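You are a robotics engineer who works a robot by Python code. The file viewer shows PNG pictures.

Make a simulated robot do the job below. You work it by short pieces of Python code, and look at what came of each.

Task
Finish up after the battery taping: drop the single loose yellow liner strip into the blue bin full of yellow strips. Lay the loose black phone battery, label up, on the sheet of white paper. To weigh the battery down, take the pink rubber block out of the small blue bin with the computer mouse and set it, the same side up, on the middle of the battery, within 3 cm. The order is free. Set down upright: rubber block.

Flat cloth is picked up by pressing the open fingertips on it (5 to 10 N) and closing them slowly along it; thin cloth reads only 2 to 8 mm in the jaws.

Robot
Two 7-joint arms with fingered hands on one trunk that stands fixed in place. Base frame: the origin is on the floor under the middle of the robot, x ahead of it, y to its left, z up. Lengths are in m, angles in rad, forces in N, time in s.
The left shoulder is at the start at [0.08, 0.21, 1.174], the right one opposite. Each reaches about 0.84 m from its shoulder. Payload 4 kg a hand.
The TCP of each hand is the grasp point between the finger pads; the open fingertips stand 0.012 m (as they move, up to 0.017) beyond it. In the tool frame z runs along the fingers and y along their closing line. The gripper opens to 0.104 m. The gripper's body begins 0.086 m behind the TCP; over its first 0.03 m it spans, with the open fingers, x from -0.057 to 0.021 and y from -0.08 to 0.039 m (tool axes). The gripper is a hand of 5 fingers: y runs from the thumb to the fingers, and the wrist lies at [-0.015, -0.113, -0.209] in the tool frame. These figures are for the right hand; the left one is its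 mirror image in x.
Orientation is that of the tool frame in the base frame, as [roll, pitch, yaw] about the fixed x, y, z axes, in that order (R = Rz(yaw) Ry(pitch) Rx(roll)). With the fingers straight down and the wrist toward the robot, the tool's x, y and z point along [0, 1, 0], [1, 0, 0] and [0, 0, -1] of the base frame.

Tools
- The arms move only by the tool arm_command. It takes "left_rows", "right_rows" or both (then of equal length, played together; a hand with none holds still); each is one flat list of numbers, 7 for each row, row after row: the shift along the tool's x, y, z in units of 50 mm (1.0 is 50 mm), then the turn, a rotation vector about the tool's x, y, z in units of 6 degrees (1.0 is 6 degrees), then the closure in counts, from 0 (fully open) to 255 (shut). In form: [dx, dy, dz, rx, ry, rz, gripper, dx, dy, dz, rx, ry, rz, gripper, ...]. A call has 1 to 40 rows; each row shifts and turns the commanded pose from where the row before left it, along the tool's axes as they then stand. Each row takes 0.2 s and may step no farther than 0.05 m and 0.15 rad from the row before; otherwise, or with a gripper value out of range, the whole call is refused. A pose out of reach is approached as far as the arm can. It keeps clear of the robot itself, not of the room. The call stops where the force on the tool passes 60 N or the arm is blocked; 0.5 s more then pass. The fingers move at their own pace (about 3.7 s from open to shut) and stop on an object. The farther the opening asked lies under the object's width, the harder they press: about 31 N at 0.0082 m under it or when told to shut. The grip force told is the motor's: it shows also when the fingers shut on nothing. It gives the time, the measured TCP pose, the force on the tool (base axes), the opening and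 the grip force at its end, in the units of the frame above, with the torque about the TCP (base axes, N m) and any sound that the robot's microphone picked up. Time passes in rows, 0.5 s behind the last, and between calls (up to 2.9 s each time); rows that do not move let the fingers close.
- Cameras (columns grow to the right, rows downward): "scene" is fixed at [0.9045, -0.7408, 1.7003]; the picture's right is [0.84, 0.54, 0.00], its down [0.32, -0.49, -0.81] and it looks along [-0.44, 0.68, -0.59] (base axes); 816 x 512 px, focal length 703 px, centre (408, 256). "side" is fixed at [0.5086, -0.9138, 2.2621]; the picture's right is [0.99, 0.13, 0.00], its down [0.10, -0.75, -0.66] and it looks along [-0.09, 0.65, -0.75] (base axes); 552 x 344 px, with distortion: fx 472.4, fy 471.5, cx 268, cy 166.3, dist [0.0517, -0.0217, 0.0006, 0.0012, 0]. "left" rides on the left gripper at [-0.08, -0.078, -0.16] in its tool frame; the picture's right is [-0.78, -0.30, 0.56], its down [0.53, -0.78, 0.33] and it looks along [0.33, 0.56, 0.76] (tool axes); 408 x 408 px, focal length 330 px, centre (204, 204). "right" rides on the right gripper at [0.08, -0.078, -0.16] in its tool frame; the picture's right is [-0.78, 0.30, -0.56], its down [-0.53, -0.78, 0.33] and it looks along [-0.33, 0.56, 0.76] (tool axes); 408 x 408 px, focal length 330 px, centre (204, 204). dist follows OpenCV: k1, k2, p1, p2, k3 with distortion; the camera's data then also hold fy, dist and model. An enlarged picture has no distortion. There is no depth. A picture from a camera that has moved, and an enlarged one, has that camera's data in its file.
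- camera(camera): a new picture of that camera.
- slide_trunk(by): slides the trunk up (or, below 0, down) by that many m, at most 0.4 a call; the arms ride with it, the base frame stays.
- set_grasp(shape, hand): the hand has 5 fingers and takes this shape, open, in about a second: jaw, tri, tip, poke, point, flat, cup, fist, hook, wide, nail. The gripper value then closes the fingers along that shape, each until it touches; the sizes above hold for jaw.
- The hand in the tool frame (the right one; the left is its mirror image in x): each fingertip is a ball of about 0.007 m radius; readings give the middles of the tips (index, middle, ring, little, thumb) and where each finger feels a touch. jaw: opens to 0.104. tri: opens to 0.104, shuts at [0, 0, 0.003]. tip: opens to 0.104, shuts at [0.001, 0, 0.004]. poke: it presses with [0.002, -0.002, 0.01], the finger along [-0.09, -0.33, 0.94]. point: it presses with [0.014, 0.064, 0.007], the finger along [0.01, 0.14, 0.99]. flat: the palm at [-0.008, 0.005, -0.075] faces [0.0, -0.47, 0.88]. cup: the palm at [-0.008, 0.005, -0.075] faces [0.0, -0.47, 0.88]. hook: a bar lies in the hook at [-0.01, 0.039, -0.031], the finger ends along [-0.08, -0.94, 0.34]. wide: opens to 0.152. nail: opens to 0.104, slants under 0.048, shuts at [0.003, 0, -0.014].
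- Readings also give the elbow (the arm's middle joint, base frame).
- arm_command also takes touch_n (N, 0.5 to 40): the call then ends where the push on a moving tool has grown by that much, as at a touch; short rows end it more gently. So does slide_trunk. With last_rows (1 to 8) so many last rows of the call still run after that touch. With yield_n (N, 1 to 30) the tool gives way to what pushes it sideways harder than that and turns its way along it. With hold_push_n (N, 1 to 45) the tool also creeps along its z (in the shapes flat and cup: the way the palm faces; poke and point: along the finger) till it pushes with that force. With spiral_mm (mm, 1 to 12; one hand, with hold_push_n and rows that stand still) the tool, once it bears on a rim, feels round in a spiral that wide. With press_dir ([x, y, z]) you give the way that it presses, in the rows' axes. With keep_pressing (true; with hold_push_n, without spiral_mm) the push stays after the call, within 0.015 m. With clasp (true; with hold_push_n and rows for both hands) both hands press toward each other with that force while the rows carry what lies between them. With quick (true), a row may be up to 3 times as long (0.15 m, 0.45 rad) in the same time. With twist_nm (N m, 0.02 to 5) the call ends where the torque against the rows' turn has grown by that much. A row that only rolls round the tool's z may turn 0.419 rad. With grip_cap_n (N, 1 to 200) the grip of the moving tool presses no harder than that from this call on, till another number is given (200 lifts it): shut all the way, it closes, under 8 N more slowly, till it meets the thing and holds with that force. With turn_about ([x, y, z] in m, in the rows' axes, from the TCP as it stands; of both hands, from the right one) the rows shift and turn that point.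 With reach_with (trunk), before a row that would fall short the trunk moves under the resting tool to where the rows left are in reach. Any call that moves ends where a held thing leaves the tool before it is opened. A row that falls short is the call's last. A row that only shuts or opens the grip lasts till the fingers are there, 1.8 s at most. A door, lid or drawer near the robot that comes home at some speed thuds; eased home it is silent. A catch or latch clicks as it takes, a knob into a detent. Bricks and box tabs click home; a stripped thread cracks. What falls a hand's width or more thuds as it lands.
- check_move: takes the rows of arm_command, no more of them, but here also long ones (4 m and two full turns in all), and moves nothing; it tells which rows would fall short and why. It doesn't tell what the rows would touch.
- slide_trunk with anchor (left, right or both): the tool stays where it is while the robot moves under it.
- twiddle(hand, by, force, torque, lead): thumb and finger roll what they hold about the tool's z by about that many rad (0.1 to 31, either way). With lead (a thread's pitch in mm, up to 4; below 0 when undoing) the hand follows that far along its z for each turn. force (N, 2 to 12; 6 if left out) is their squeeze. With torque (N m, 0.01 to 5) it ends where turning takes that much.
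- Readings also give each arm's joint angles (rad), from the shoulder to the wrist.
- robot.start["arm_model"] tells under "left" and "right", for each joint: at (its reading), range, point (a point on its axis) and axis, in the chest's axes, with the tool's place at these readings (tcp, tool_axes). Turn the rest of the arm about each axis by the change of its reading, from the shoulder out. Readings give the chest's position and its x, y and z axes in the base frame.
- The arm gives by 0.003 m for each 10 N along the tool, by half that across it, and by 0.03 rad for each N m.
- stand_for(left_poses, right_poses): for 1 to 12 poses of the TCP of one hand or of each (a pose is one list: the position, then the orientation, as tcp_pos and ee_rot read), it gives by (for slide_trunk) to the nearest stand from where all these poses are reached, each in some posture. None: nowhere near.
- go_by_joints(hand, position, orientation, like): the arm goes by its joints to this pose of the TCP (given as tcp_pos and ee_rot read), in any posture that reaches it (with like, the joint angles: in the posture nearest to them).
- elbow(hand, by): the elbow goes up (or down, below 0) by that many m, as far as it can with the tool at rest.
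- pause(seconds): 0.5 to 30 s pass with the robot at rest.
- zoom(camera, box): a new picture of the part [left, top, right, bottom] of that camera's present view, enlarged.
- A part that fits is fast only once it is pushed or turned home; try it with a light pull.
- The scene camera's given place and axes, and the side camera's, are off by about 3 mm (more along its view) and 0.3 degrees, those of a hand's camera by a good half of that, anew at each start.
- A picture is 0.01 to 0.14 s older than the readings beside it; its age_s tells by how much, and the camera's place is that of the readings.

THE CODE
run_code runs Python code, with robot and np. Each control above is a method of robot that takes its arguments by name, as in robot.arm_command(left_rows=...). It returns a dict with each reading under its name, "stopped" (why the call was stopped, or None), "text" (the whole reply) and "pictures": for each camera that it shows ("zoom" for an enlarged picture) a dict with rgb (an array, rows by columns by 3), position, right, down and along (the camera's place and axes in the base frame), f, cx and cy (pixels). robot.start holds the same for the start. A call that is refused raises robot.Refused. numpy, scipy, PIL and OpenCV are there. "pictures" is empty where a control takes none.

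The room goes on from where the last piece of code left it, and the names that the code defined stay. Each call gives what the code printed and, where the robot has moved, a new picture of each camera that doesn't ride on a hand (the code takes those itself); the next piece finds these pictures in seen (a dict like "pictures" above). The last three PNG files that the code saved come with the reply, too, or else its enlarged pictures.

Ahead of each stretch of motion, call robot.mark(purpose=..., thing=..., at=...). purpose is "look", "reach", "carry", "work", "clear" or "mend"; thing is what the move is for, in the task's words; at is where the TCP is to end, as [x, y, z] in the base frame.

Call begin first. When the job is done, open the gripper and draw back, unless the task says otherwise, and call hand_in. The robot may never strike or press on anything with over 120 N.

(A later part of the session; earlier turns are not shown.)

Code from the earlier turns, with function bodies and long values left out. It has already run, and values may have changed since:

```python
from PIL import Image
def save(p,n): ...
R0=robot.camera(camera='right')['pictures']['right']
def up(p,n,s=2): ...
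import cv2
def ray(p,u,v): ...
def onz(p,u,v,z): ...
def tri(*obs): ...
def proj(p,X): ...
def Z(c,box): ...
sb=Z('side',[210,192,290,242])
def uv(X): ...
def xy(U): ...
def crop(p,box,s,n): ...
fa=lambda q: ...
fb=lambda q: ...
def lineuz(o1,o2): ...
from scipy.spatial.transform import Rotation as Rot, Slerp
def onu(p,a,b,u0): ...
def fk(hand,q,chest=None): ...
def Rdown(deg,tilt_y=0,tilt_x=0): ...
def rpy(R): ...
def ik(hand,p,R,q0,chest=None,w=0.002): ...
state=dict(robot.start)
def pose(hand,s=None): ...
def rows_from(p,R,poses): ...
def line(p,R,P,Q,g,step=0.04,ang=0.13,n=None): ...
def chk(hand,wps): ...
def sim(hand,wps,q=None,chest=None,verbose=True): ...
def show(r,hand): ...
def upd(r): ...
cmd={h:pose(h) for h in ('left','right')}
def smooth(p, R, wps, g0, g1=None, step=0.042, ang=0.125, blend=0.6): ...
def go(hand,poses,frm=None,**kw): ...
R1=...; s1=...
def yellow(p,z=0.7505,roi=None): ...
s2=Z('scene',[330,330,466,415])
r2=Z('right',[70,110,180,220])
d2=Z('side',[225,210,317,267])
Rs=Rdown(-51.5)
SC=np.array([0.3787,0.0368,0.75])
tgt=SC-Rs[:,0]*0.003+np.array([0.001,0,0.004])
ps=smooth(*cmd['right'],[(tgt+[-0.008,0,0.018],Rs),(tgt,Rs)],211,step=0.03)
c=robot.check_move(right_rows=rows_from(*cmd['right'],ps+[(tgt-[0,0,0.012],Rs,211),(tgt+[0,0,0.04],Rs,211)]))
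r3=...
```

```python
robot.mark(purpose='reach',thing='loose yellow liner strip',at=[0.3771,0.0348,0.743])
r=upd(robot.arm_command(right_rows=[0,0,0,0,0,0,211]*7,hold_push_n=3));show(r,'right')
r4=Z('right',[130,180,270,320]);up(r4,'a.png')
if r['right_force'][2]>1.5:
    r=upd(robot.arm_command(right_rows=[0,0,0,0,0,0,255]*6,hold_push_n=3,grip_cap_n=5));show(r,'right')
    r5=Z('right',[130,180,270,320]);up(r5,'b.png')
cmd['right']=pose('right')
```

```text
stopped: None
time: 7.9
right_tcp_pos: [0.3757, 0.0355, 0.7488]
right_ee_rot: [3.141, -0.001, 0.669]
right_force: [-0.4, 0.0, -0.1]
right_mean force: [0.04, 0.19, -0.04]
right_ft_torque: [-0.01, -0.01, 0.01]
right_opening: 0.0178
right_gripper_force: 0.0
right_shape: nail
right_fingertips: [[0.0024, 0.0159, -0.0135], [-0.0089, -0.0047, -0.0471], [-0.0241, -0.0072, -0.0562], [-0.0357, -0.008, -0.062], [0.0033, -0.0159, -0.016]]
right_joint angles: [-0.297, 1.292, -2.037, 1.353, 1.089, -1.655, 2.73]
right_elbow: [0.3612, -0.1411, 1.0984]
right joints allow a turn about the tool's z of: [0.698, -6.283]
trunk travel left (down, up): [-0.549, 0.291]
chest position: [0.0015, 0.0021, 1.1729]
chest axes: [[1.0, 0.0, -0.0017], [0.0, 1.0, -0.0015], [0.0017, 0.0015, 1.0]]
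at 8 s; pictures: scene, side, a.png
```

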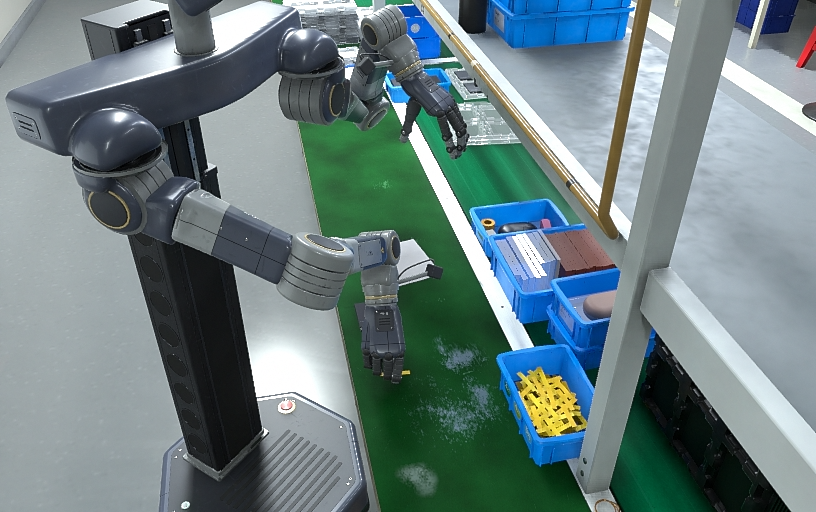

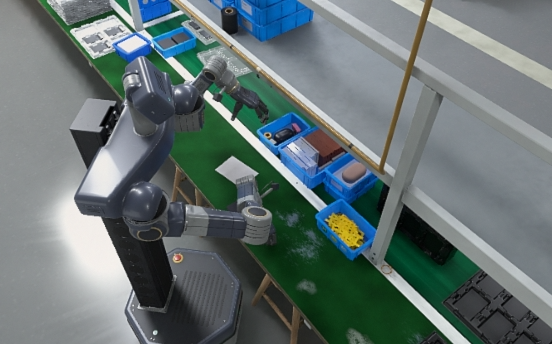

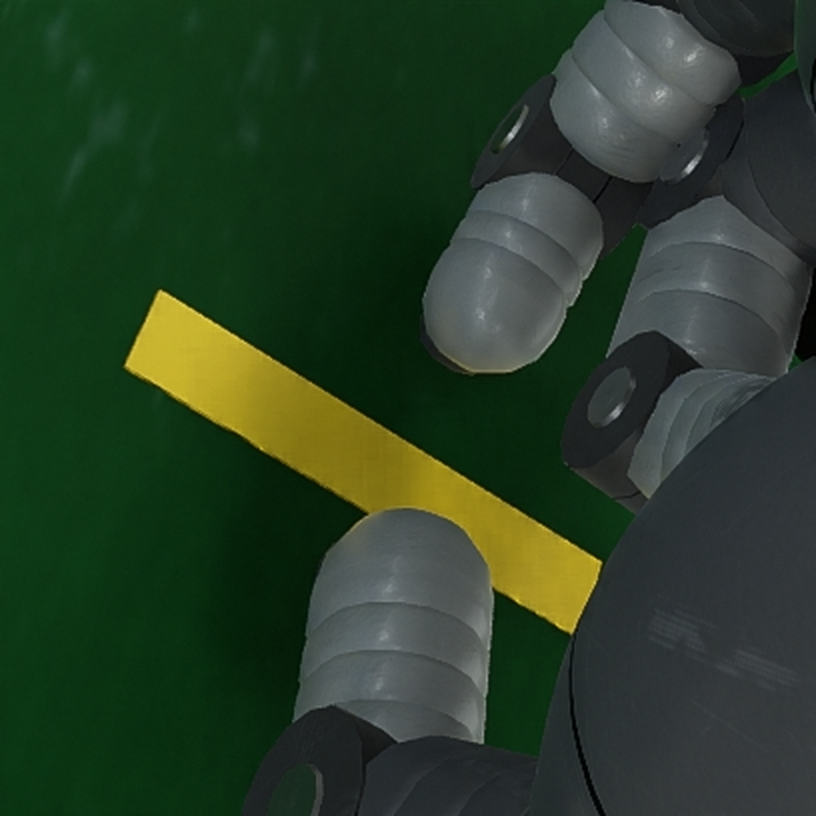

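```python
r=upd(robot.arm_command(right_rows=[0,0.024,0.06,0,0,0,211]+[0,0,0,0,0,0,211]*7,hold_push_n=3));show(r,'right')
r4=Z('right',[130,180,270,320]);up(r4,'a.png')
if r['right_force'][2]>1.8:
    r=upd(robot.arm_command(right_rows=[0,0,0,0,0,0,255]*6,hold_push_n=3,grip_cap_n=5));show(r,'right')
    r5=Z('right',[130,180,270,320]);up(r5,'b.png')
cmd['right']=pose('right')
```

```text
stopped: None
time: 9.6
right_tcp_pos: [0.3775, 0.0338, 0.7438]
right_ee_rot: [3.141, -0.001, 0.669]
right_force: [-0.4, 0.2, 4.4]
right_mean force: [0.32, -0.46, 2.27]
right_ft_torque: [-0.05, -0.04, -0.02]
right_opening: 0.0182
right_gripper_force: 0.1
right_shape: nail
right_fingertips: [[0.0024, 0.0159, -0.0135], [-0.0089, -0.0047, -0.0471], [-0.0241, -0.0072, -0.0562], [-0.0357, -0.008, -0.062], [0.0033, -0.0159, -0.016]]
right_touch: [[0.0056, 0.0137, -0.0063], -, -, -, -]
right_joint angles: [-0.298, 1.279, -2.042, 1.339, 1.077, -1.646, 2.728]
right_elbow: [0.3616, -0.1419, 1.0944]
right joints allow a turn about the tool's z of: [0.698, -6.283]
trunk travel left (down, up): [-0.549, 0.291]
chest position: [0.0012, 0.0021, 1.1729]
chest axes: [[1.0, 0.0, -0.0015], [0.0, 1.0, -0.0015], [0.0015, 0.0015, 1.0]]
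stopped: None
time: 12.3
right_tcp_pos: [0.3775, 0.0336, 0.7437]
right_ee_rot: [-3.14, 0.001, 0.669]
right_force: [0.5, -1.2, 2.6]
right_mean force: [-0.51, -0.03, 2.71]
right_ft_torque: [0.03, -0.03, 0.0]
right_opening: 0.0
right_gripper_force: 5.2
right_shape: nail
right_fingertips: [[0.0048, 0.0037, -0.014], [-0.0072, -0.0039, -0.0525], [-0.0247, -0.0071, -0.0609], [-0.0355, -0.0078, -0.066], [0.0027, -0.0068, -0.0153]]
right_joint angles: [-0.295, 1.278, -2.04, 1.34, 1.077, -1.648, 2.726]
right_elbow: [0.3607, -0.1452, 1.0972]
right joints allow a turn about the tool's z of: [0.698, -6.283]
trunk travel left (down, up): [-0.549, 0.291]
chest position: [0.0013, 0.002, 1.1729]
chest axes: [[1.0, -0.0001, -0.0016], [0.0001, 1.0, -0.0014], [0.0016, 0.0014, 1.0]]
at 12 s; pictures: scene, side, a.png, b.png
```

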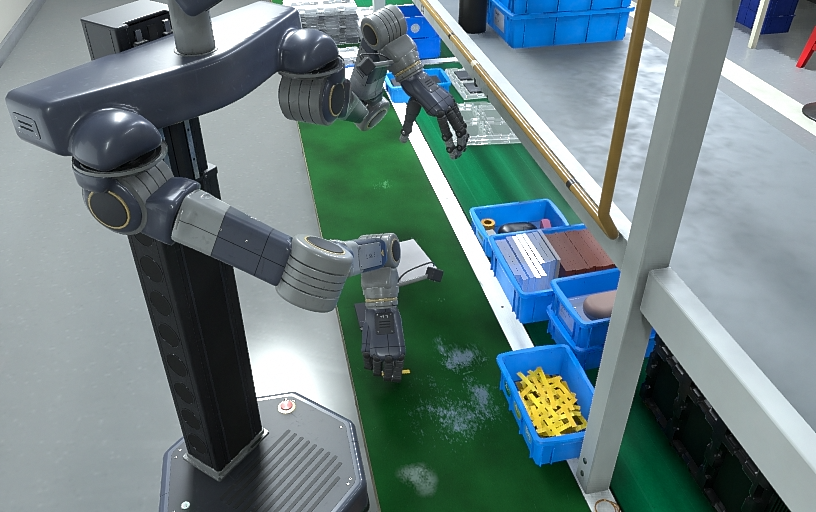

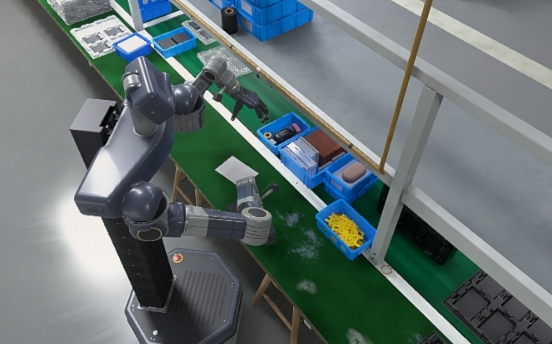

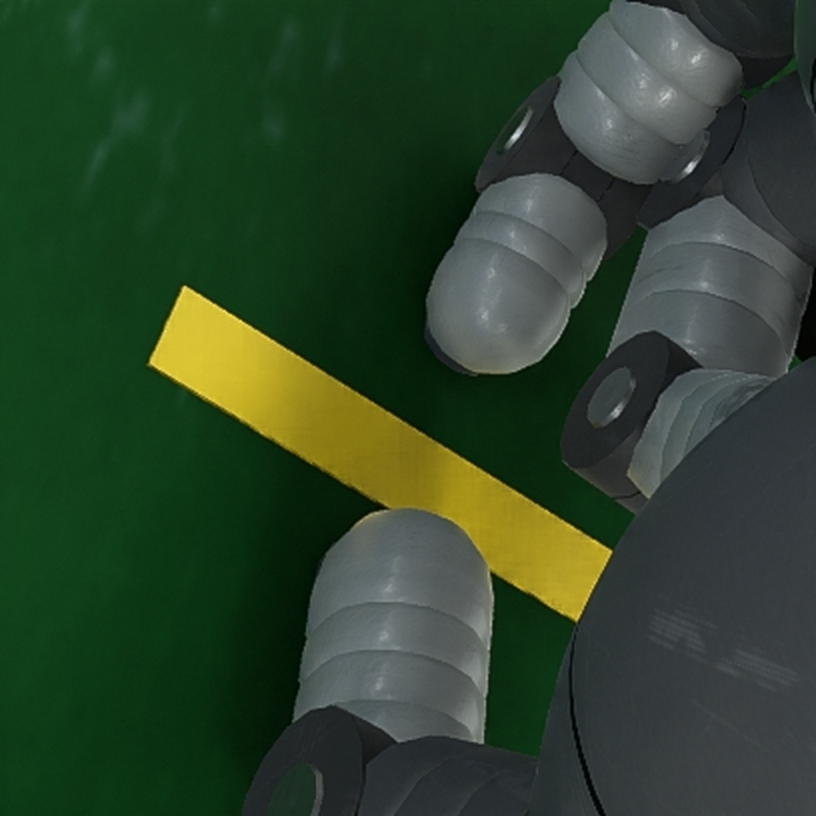

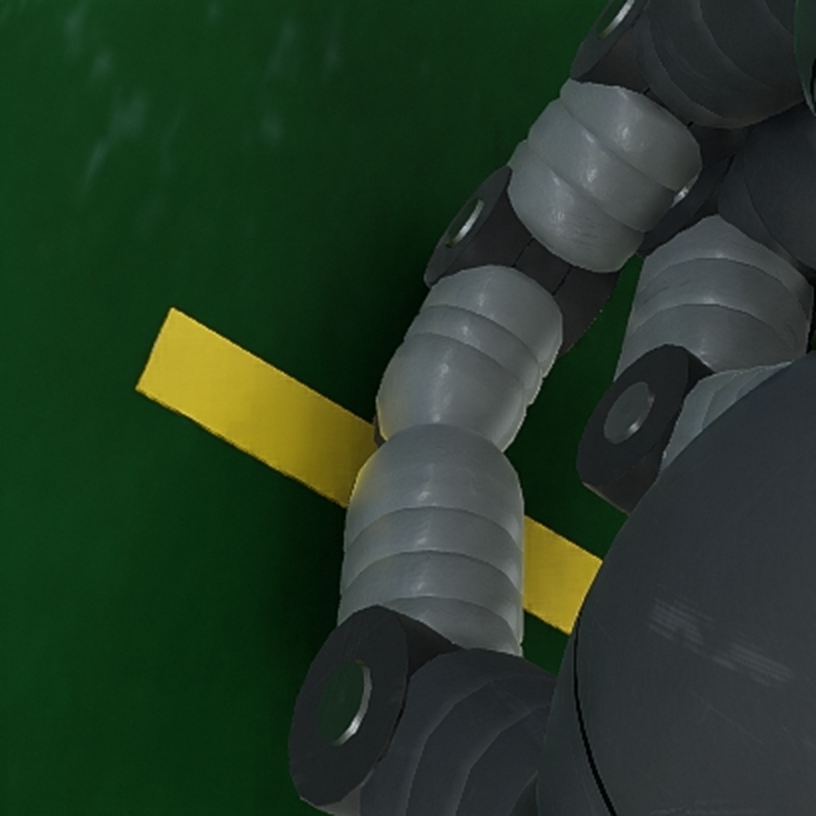

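```python
robot.mark(purpose='carry',thing='loose yellow liner strip',at=[0.66,0.095,0.84])
p,R=cmd['right']
go('right',[(p+[0,0,0.004],R,255),(p+[0,0,0.010],R,255)])
r6=Z('right',[130,180,270,320]);up(r6,'a.png')
d6=Z('side',[225,210,317,267]);up(d6,'b.png')
```

```text
stopped: None
time: 13.1
right_tcp_pos: [0.3756, 0.0335, 0.7526]
right_ee_rot: [-3.14, 0.001, 0.669]
right_force: [-0.2, 0.1, 0.7]
right_ft_torque: [-0.02, -0.01, 0.02]
right_opening: 0.0
right_gripper_force: 5.3
right_shape: nail
right_fingertips: [[0.0048, 0.0037, -0.014], [-0.0086, -0.0028, -0.0567], [-0.0248, -0.0046, -0.0632], [-0.037, -0.0058, -0.069], [0.0027, -0.0068, -0.0153]]
right_joint angles: [-0.284, 1.293, -2.028, 1.367, 1.084, -1.667, 2.728]
right_elbow: [0.3608, -0.1433, 1.1006]
right joints allow a turn about the tool's z of: [0.698, -6.283]
trunk travel left (down, up): [-0.548, 0.292]
chest position: [0.0014, 0.002, 1.1729]
chest axes: [[1.0, 0.0, -0.0016], [0.0, 1.0, -0.0015], [0.0016, 0.0015, 1.0]]
at 13 s; pictures: scene, side, a.png, b.png
```

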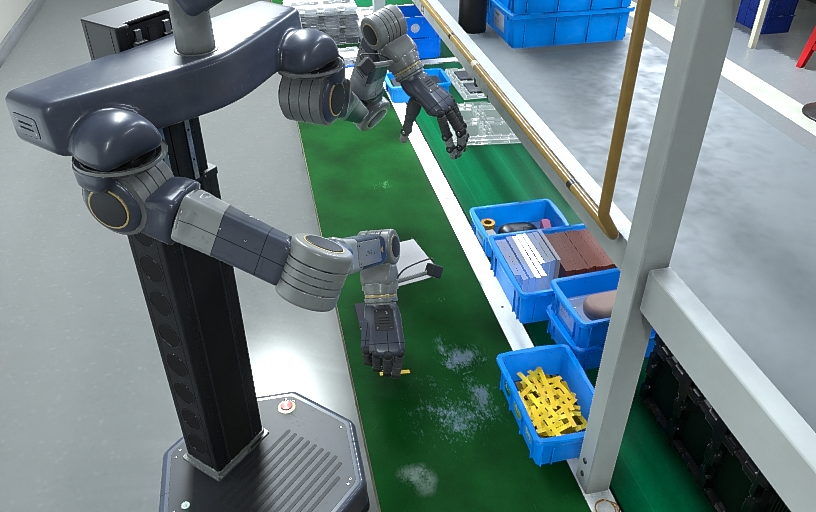

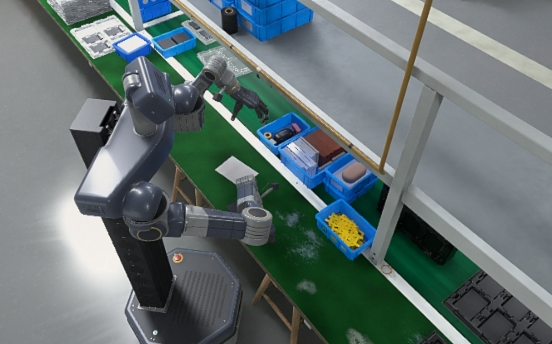

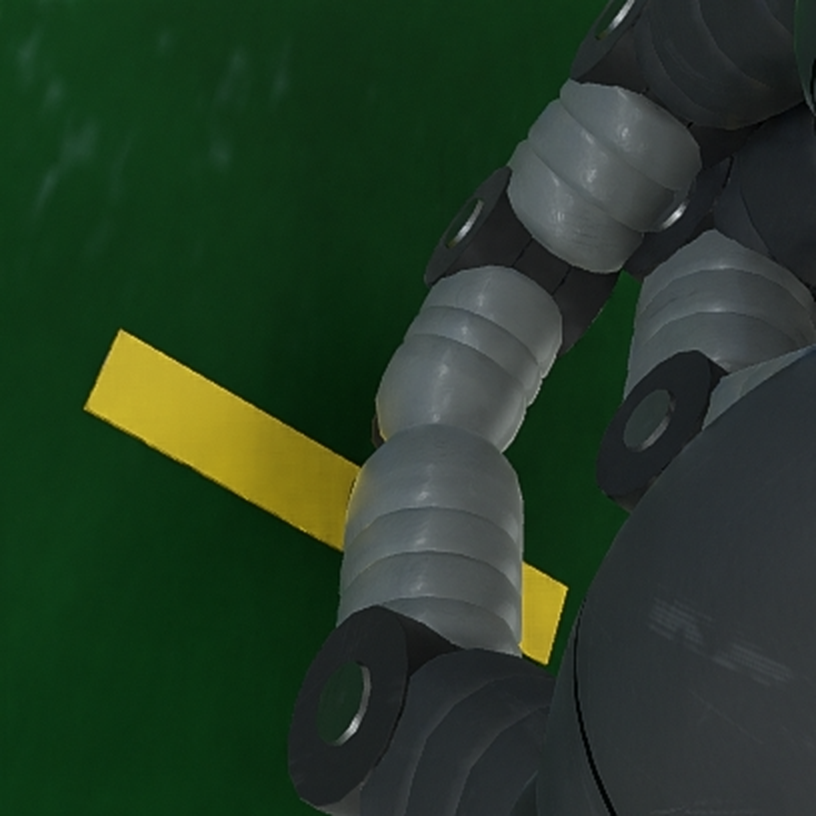

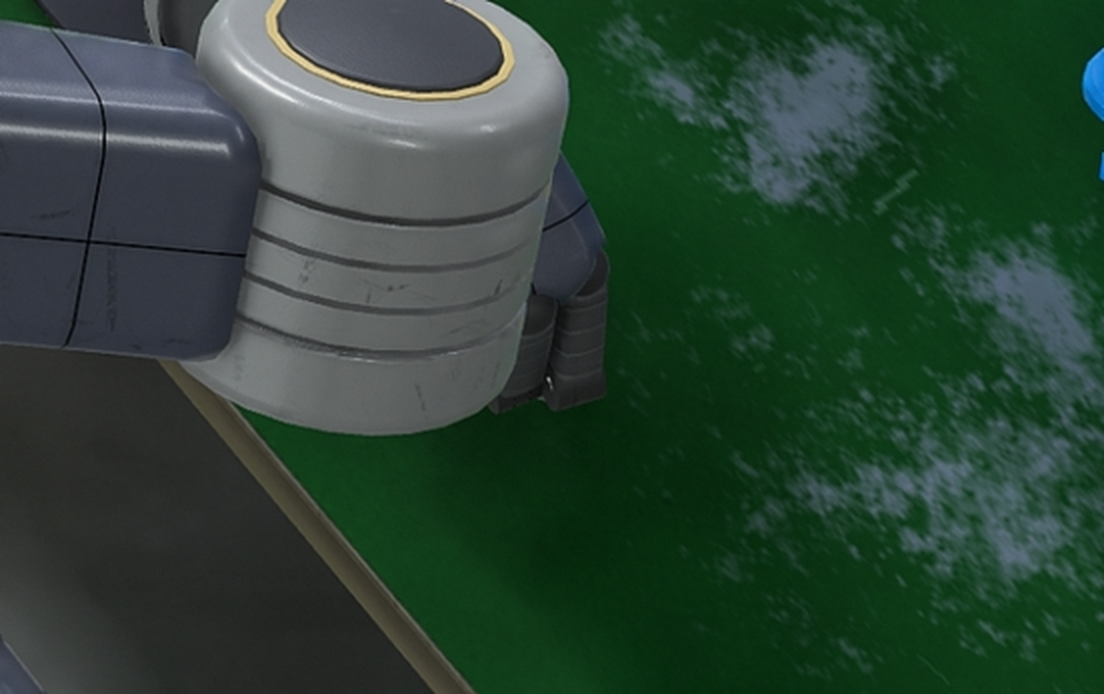

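```python
def stripfit(p,z=0.7505):
    a=p['rgb'].astype(int);m=((a[...,0]>110)&(a[...,1]>90)&(a[...,0]-a[...,2]>75)).astype(np.uint8)
    m=cv2.morphologyEx(m,cv2.MORPH_OPEN,np.ones((3,3),np.uint8))
    cs=[c[:,0] for c in cv2.findContours(m,cv2.RETR_EXTERNAL,cv2.CHAIN_APPROX_NONE)[0] if cv2.contourArea(c)>80]
    W=np.array([onz(p,x+.5,y+.5,z)[:2] for x,y in np.vstack(cs)])*1000
    (cx,cy),(w,h),an=cv2.minAreaRect(W.astype(np.float32))
    if w<h:w,h,an=h,w,an+90
    return np.round([cx,cy,w,h,an%180],2)
for p in (r3,r4,r5,r6): print(stripfit(p))
f=stripfit(r6)
Rs=Rdown(f[4]-90,0,-6)
N=np.array([0.004,-0.0005,-0.0068])
tgt=np.array([f[0]/1000,f[1]/1000,0.7512])-Rs@N
robot.mark(purpose='mend',thing='loose yellow liner strip',at=[float(x) for x in tgt])
p,R=pose('right')
ps=line(p,R,tgt+[0,0,0.005],Rs,222,n=3)+[(tgt,Rs,222)]
go('right',ps,frm=pose('right'))
r=upd(robot.arm_command(right_rows=[0,0,0,0,0,0,222]*6,hold_push_n=4));show(r,'right')
r7=Z('right',[150,200,250,300]);up(r7,'a.png');print(stripfit(r7))
cmd['right']=pose('right')
```

```text
[379.69  36.85  56.32   8.93  38.4 ]
[380.32  37.66  53.1    8.95  38.41]
[379.35  39.37  52.45   8.85  39.6 ]
[377.42  39.33  56.4    8.93  39.51]
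stopped: None
time: 14.3
right_tcp_pos: [0.3764, 0.0361, 0.7444]
right_ee_rot: [3.037, 0.0, 0.694]
right_force: [0.4, 0.3, 0.4]
right_ft_torque: [0.02, 0.0, -0.02]
right_opening: 0.0133
right_gripper_force: 0.1
right_shape: nail
right_fingertips: [[0.0029, 0.0138, -0.0133], [-0.0091, -0.0044, -0.0473], [-0.0253, -0.0063, -0.0557], [-0.0368, -0.0086, -0.0616], [0.0017, -0.0146, -0.0142]]
right_joint angles: [-0.38, 1.264, -2.056, 1.286, 1.058, -1.721, 2.74]
right_elbow: [0.3557, -0.1197, 1.0917]
right joints allow a turn about the tool's z of: [0.698, -2.269]
trunk travel left (down, up): [-0.548, 0.292]
chest position: [0.0014, 0.0021, 1.1729]
chest axes: [[1.0, 0.0, -0.0017], [0.0, 1.0, -0.0016], [0.0017, 0.0016, 1.0]]
stopped: None
time: 15.7
right_tcp_pos: [0.3764, 0.0374, 0.7444]
right_ee_rot: [3.039, -0.002, 0.695]
right_force: [-1.1, 0.9, 3.7]
right_mean force: [-0.58, 0.75, 2.62]
right_ft_torque: [0.05, -0.01, -0.01]
right_opening: 0.0135
right_gripper_force: 0.0
right_shape: nail
right_fingertips: [[0.0029, 0.0138, -0.0133], [-0.0091, -0.0044, -0.0473], [-0.0253, -0.0063, -0.0557], [-0.0368, -0.0086, -0.0616], [0.0017, -0.0146, -0.0142]]
right_touch: [-, -, -, -, [-0.0007, -0.016, -0.0082]]
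right_joint angles: [-0.379, 1.262, -2.054, 1.286, 1.054, -1.717, 2.738]
right_elbow: [0.3545, -0.1174, 1.0921]
right joints allow a turn about the tool's z of: [0.698, -2.269]
trunk travel left (down, up): [-0.548, 0.292]
chest position: [0.001, 0.0023, 1.1729]
chest axes: [[1.0, 0.0, -0.0012], [0.0, 1.0, -0.0017], [0.0012, 0.0017, 1.0]]
[379.35  38.37  53.03   8.87  39.48]
at 16 s; pictures: scene, side, a.png
```

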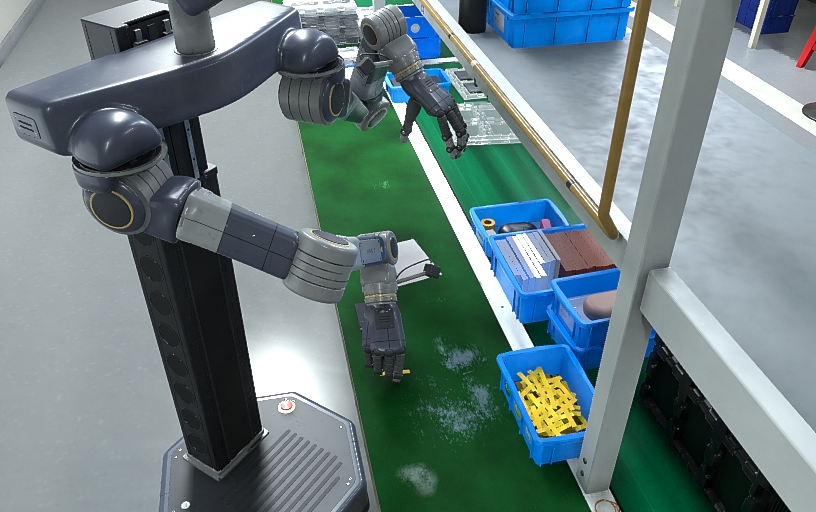

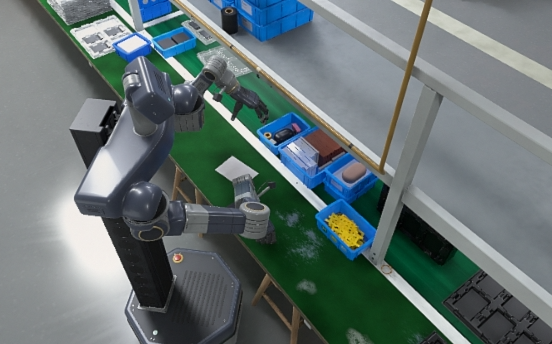

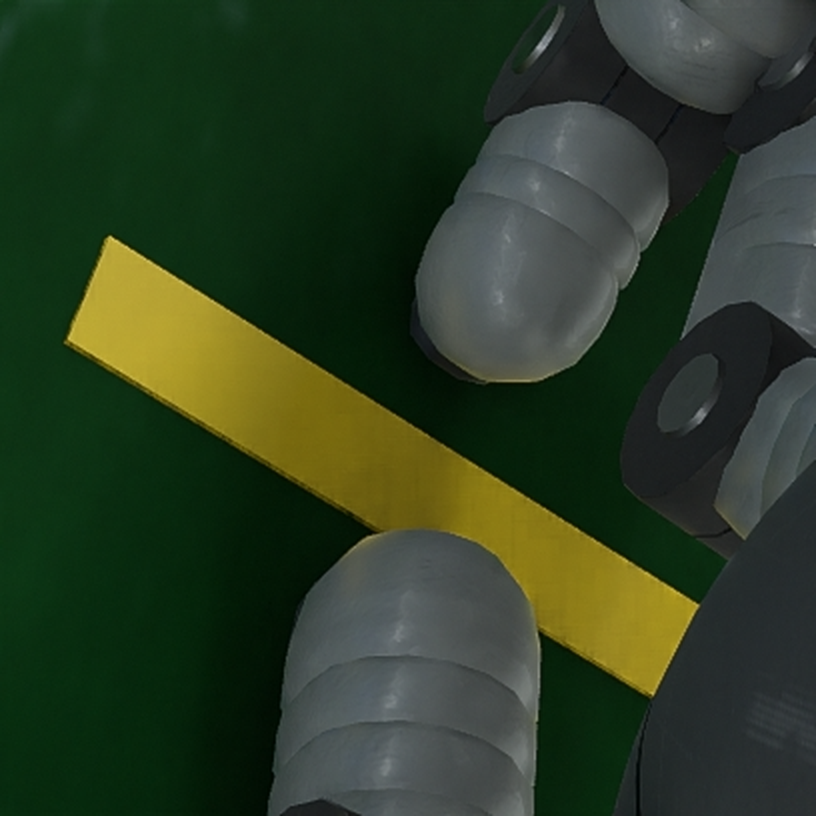

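```python
r=upd(robot.arm_command(right_rows=[0,0,0,0,0,0,240]*5,hold_push_n=4.5,grip_cap_n=5));show(r,'right')
r8=Z('right',[150,200,250,300]);up(r8,'a.png');print(stripfit(r8))
r=upd(robot.arm_command(right_rows=[0,0,0,0,0,0,255]*4,hold_push_n=4,grip_cap_n=4));show(r,'right')
r9=Z('right',[150,200,250,300]);up(r9,'b.png');print(stripfit(r9))
cmd['right']=pose('right')
```

```text
stopped: None
time: 17.8
right_tcp_pos: [0.3773, 0.0372, 0.7445]
right_ee_rot: [3.036, -0.003, 0.694]
right_force: [-0.3, 0.0, 6.9]
right_mean force: [0.08, 0.72, 4.81]
right_ft_torque: [0.08, 0.05, -0.02]
right_opening: 0.0069
right_gripper_force: 0.1
right_shape: nail
right_fingertips: [[0.0025, 0.0114, -0.0136], [-0.0097, -0.0045, -0.0475], [-0.0256, -0.0069, -0.0556], [-0.0357, -0.0078, -0.0619], [0.0029, -0.0093, -0.0164]]
right_touch: [[0.0073, 0.0071, -0.0058], -, -, -, [0.0013, -0.0104, -0.008]]
right_joint angles: [-0.379, 1.258, -2.054, 1.283, 1.051, -1.717, 2.74]
right_elbow: [0.3552, -0.1194, 1.0882]
right joints allow a turn about the tool's z of: [0.698, -2.269]
trunk travel left (down, up): [-0.548, 0.292]
chest position: [0.001, 0.002, 1.1729]
chest axes: [[1.0, -0.0001, -0.0013], [0.0001, 1.0, -0.0015], [0.0013, 0.0015, 1.0]]
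[381.49  39.44  51.58   8.88  39.53]
stopped: None
time: 19.6
right_tcp_pos: [0.3769, 0.0355, 0.743]
right_ee_rot: [3.036, -0.002, 0.694]
right_force: [0.5, -1.4, 4.2]
right_mean force: [0.65, -0.62, 2.96]
right_ft_torque: [0.06, 0.03, 0.02]
right_opening: 0.0
right_gripper_force: 4.2
right_shape: nail
right_fingertips: [[0.0037, 0.0057, -0.0136], [-0.0087, -0.0043, -0.0548], [-0.0245, -0.0064, -0.062], [-0.0375, -0.0073, -0.0671], [0.0036, -0.0077, -0.0163]]
right_touch: [[0.0057, -0.0003, -0.011], -, -, -, [0.0033, -0.0042, -0.0101]]
right_joint angles: [-0.377, 1.257, -2.056, 1.283, 1.051, -1.717, 2.738]
right_elbow: [0.3538, -0.1223, 1.091]
right joints allow a turn about the tool's z of: [0.698, -2.269]
trunk travel left (down, up): [-0.548, 0.292]
chest position: [0.0011, 0.002, 1.1729]
chest axes: [[1.0, 0.0, -0.0013], [0.0, 1.0, -0.0014], [0.0013, 0.0014, 1.0]]
[379.18  43.18  51.03   8.83  41.57]
at 20 s; pictures: scene, side, a.png, b.png
```

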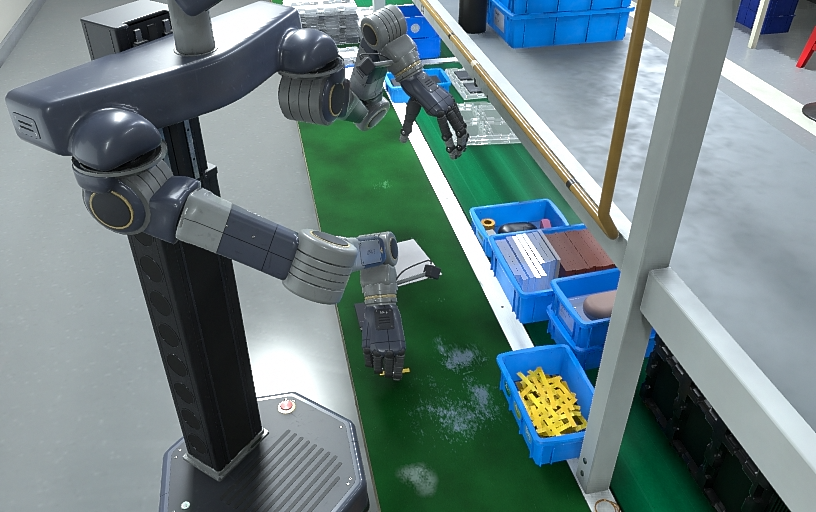

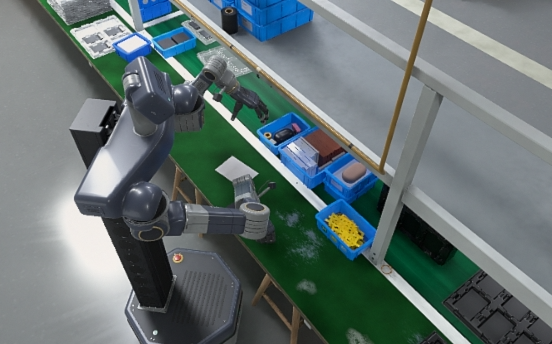

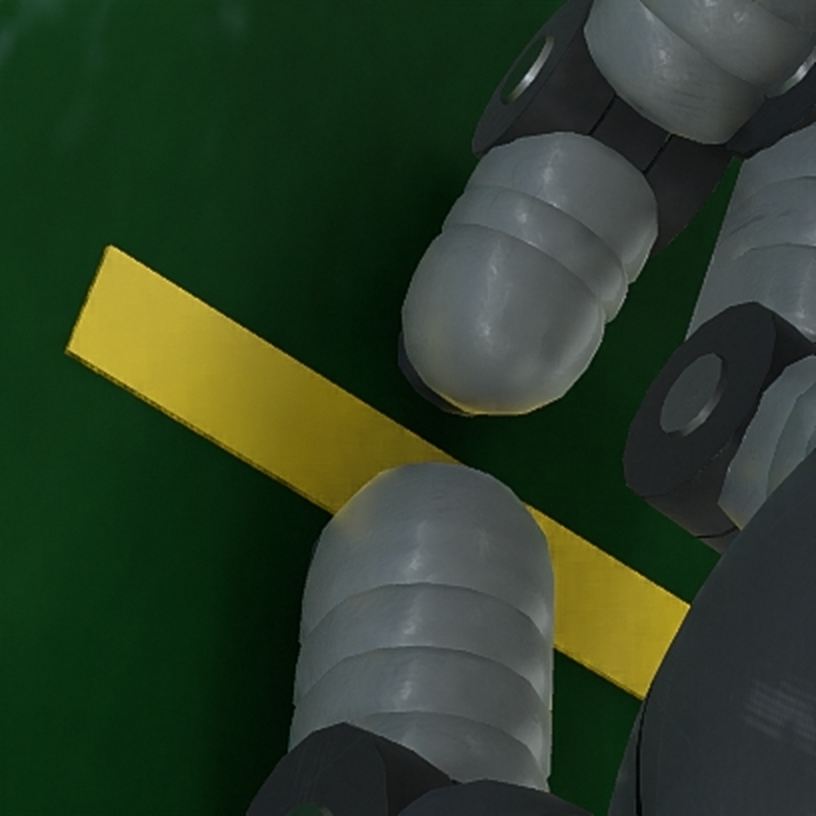

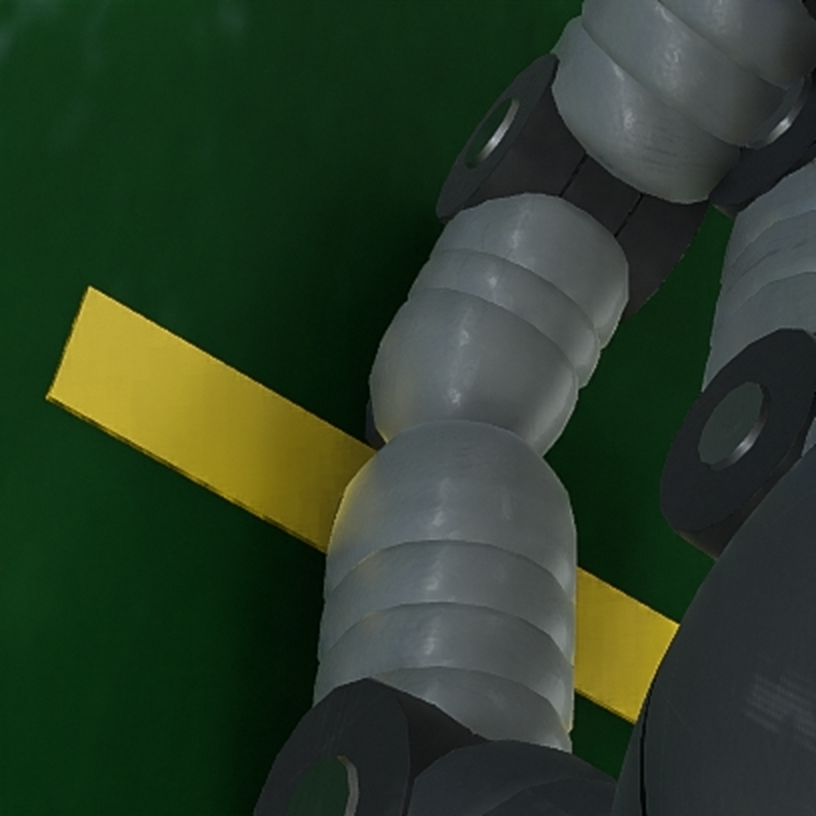

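```python
robot.mark(purpose='carry',thing='loose yellow liner strip',at=[0.66,0.095,0.84])
p,R=pose('right')
go('right',[(p+[0,0,0.003],R,255),(p+[0,0,0.008],R,255)],frm=(p,R))
r10=Z('right',[150,200,250,300]);up(r10,'a.png');print(stripfit(r10))
```

```text
stopped: None
time: 20.5
right_tcp_pos: [0.3772, 0.0364, 0.749]
right_ee_rot: [3.037, 0.0, 0.697]
right_force: [0.7, 0.5, -0.4]
right_ft_torque: [-0.03, 0.05, 0.01]
right_opening: 0.0
right_gripper_force: 4.1
right_shape: nail
right_fingertips: [[0.0037, 0.0057, -0.0136], [-0.0087, -0.0043, -0.0548], [-0.0245, -0.0064, -0.062], [-0.0368, -0.0072, -0.068], [0.0036, -0.0077, -0.0163]]
right_joint angles: [-0.374, 1.267, -2.046, 1.299, 1.054, -1.731, 2.738]
right_elbow: [0.3565, -0.1213, 1.094]
right joints allow a turn about the tool's z of: [0.698, -2.269]
trunk travel left (down, up): [-0.548, 0.292]
chest position: [0.0014, 0.0021, 1.1729]
chest axes: [[1.0, 0.0, -0.0016], [0.0, 1.0, -0.0015], [0.0016, 0.0015, 1.0]]
[377.52  39.98  55.37   8.98  41.8 ]
at 20 s; pictures: scene, side, a.png
```

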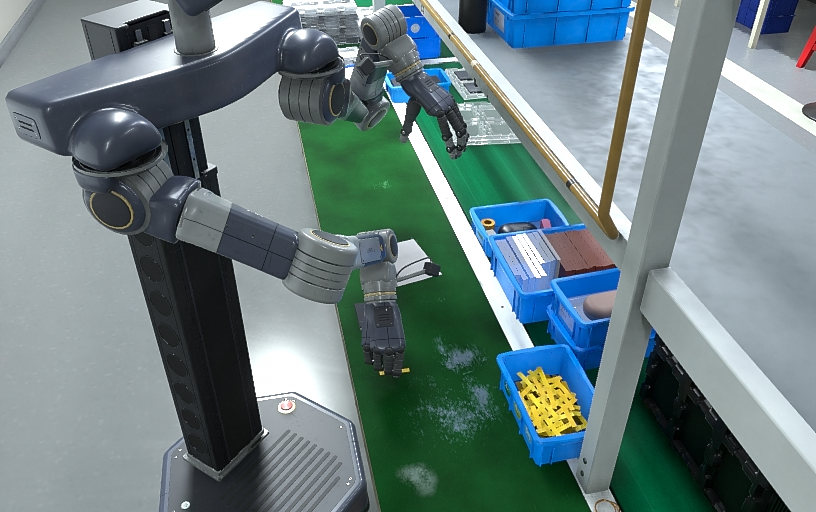

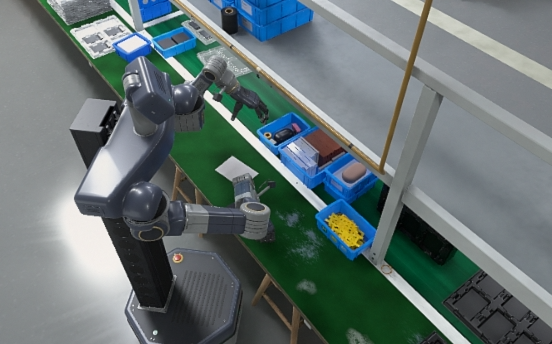

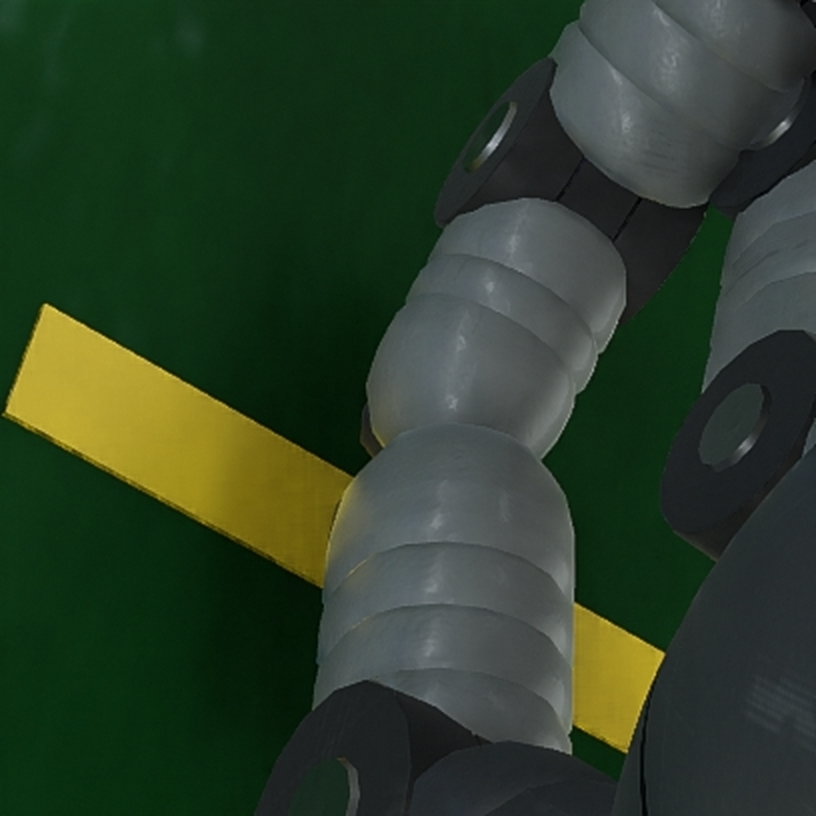

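```python
print('edge by hand cam',[uv(onz(R1,a/2,b/2,0.75)) for a,b in [(579,0),(480,290),(300,812),(405,508)]])
R3=robot.camera(camera='right')['pictures']['right']
def draw(p,pts,n,s=2):
    im=cv2.resize(p['rgb'].astype(np.uint8),None,fx=s,fy=s,interpolation=cv2.INTER_CUBIC)
    for X,rad in pts:
        q=proj(p,X)*s;d=(np.array(X)-p['position'])@p['along']
        cv2.circle(im,(int(q[0]),int(q[1])),max(2,int(rad*p['f']*s/d)),(255,0,0),1)
    Image.fromarray(im).save(n)
p,R=pose('right')
draw(r10,[(p+R@np.array([0.0035,0.0052,-0.0137]),0.007),(p+R@np.array([0.003,-0.007,-0.0156]),0.007),(p+R@np.array([0.0068,0.0016,-0.006]),0.0003),(p+R@np.array([0.0003,-0.0068,-0.0075]),0.0003)],'a.png')
up(R3,'b.png');print(stripfit(R3))
print('side band',uv(onz(sb,0,142/2,0.75)),uv(onz(sb,0,192/2,0.75)),uv(onz(sb,222/2,410/2,0.75)),uv(onz(sb,180/2,410/2,0.75)))
print('start cam band',uv(onz(R0,0,475/2,0.75)),uv(onz(R0,0,487/2,0.75)),uv(R0['position']))
lz=Z('scene',[390,105,480,165]);save(lz,'c.png')
```

```text
edge by hand cam [array([ 0.218 , -0.6434,  0.75  ]), array([ 0.2167, -0.3339,  0.75  ]), array([ 0.2163, -0.1182,  0.75  ]), array([ 0.2164, -0.217 ,  0.75  ])]
[377.71  40.14  54.96   9.01  41.82]
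side band [0.2147 0.0347 0.75  ] [0.205  0.0196 0.75  ] [ 0.2136 -0.0816  0.75  ] [ 0.2043 -0.0745  0.75  ]
start cam band [ 0.2159 -0.4736  0.75  ] [ 0.2081 -0.472   0.75  ] [ 0.0996 -0.4125  1.2382]
at 20 s; pictures: a.png, b.png, c.png
```

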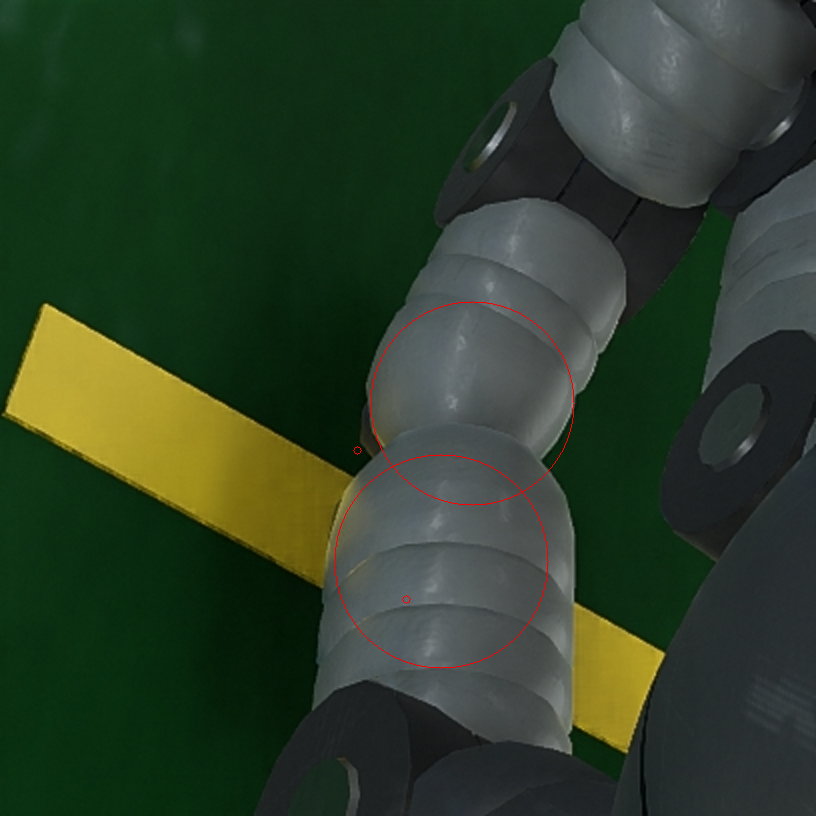

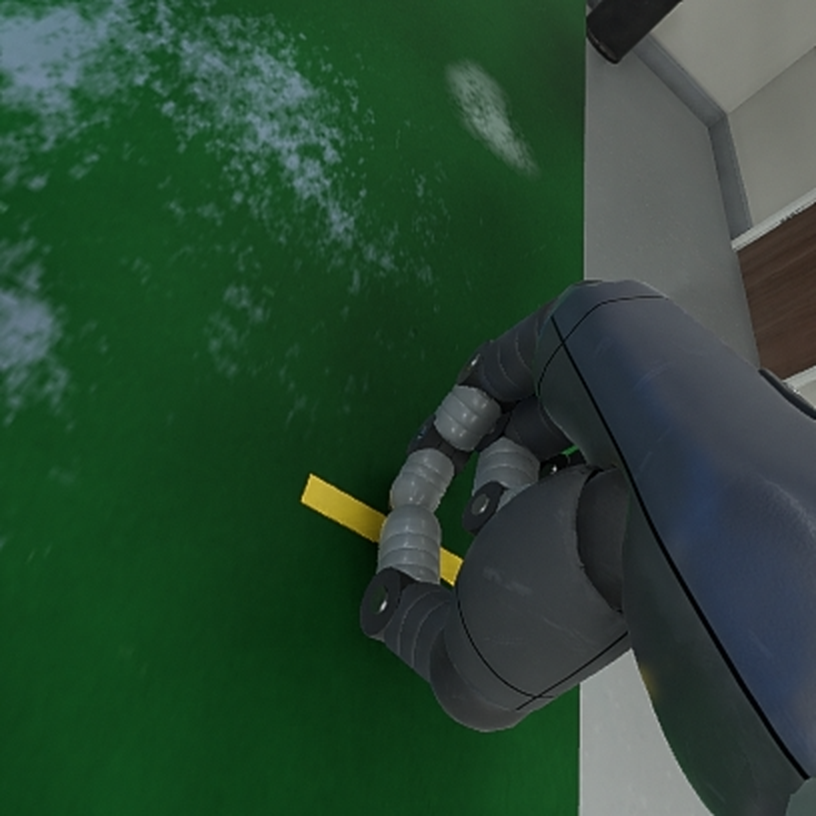

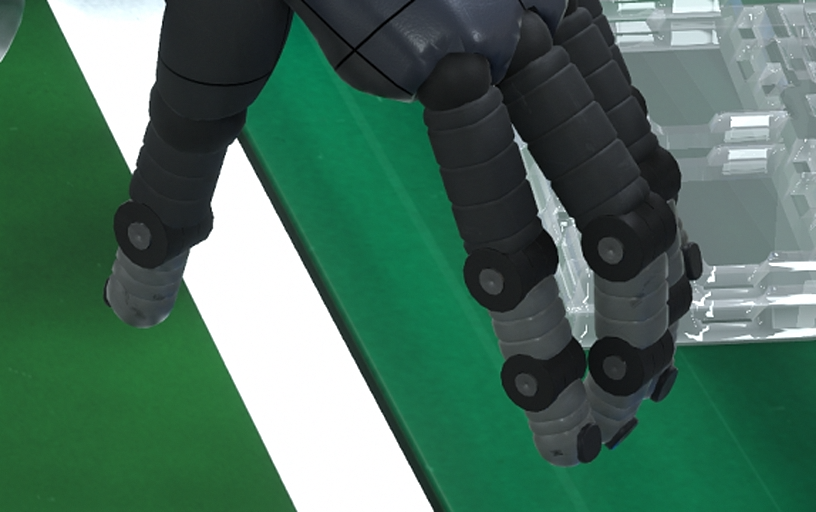

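```python
def stripc(p,z=0.7505):
    f=stripfit(p,z);a=np.radians(f[4]);d=np.array([np.cos(a),np.sin(a),0])
    c=np.array([f[0]/1000,f[1]/1000,z])+d*(f[2]/2000-0.0282)
    return c,f[4],f[2]
c,a,l=stripc(r10);print(uv(c),a,l)
Rs=Rdown(a-90,0,-4)
N=np.array([0.0055,0.0016,-0.006])
tgt=c-Rs@N;tgt[2]=0.7452
U=np.array([1,1,0])/2**.5;V=np.array([-1,1,0])/2**.5
p,R=pose('right')
ps=[(tgt+[0,0,0.002],Rs,255),(tgt,Rs,255)]
ck=robot.check_move(right_rows=rows_from(p,R,ps+[(tgt-U*0.072,Rs,255),(tgt-U*0.092+[0,0,0.008],Rs,255),(tgt-U*0.092-[0,0,0.012],Rs,255),(tgt-U*0.092+[0,0,0.03],Rs,255)]));print(ck['text'])
if ck['text'].startswith('every'):
    robot.mark(purpose='work',thing='loose yellow liner strip',at=[float(x) for x in tgt-U*0.072])
    go('right',ps+[ps[-1]]*4,frm=(p,R),hold_push_n=2.5)
    q1=Z('right',[130,180,270,320]);c1,a1,l1=stripc(q1);print(uv(c1),a1,l1);up(q1,'a.png')
    p,R=pose('right')
    if state['right_force'][2]>1.0:
        go('right',[(p-U*d,R,255) for d in (0.003,0.008,0.013,0.016)],frm=(p,R),hold_push_n=2.5)
        q2=Z('right',[110,170,270,330]);c2,a2,l2=stripc(q2);print(uv(c2),a2,l2);up(q2,'b.png')
```

```text
[ 0.2947 -0.2386  0.7505] 41.8 55.37
every row is in reach
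right fingertips at the last pose, as now bent (base frame): [[0.312, -0.028, 0.789], [0.294, -0.028, 0.829], [0.281, -0.037, 0.836], [0.271, -0.044, 0.842], [0.303, -0.02, 0.79]]
stopped: None
time: 21.8
right_tcp_pos: [0.3724, 0.0372, 0.743]
right_ee_rot: [3.065, -0.003, 0.725]
right_force: [-0.5, 0.2, 3.5]
right_mean force: [-0.29, -0.41, 2.16]
right_ft_torque: [0.01, 0.01, -0.01]
right_opening: 0.0
right_gripper_force: 3.8
right_shape: nail
right_fingertips: [[0.0045, 0.0044, -0.0136], [-0.0086, -0.0025, -0.0537], [-0.0245, -0.0064, -0.062], [-0.0364, -0.0075, -0.0668], [0.0025, -0.0071, -0.0166]]
right_joint angles: [-0.353, 1.258, -2.053, 1.328, 1.031, -1.7, 2.733]
right_elbow: [0.3572, -0.1284, 1.0894]
right joints allow a turn about the tool's z of: [0.698, -6.283]
trunk travel left (down, up): [-0.548, 0.292]
chest position: [0.0011, 0.002, 1.1729]
chest axes: [[1.0, 0.0, -0.0014], [0.0, 1.0, -0.0015], [0.0014, 0.0015, 1.0]]
[ 0.2954 -0.2362  0.7505] 41.79 55.44
stopped: None
time: 23.0
right_tcp_pos: [0.36, 0.0257, 0.7419]
right_ee_rot: [3.066, -0.003, 0.724]
right_force: [0.3, 0.2, 2.6]
right_ft_torque: [0.02, -0.04, 0.0]
right_opening: 0.0
right_gripper_force: 3.7
right_shape: nail
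right_fingertips: [[0.0038, 0.0043, -0.0149], [-0.01, -0.0034, -0.0555], [-0.0244, -0.0055, -0.0629], [-0.0365, -0.0069, -0.0673], [0.0025, -0.0071, -0.0166]]
right_joint angles: [-0.325, 1.25, -2.063, 1.395, 1.019, -1.717, 2.775]
right_elbow: [0.3564, -0.1341, 1.0875]
right joints allow a turn about the tool's z of: [0.524, -6.283]
trunk travel left (down, up): [-0.548, 0.292]
chest position: [0.0013, 0.0022, 1.1729]
chest axes: [[1.0, 0.0, -0.0015], [0.0, 1.0, -0.0016], [0.0015, 0.0016, 1.0]]
[ 0.2951 -0.2378  0.7505] 41.74 37.56
at 23 s; pictures: scene, side, a.png, b.png
```

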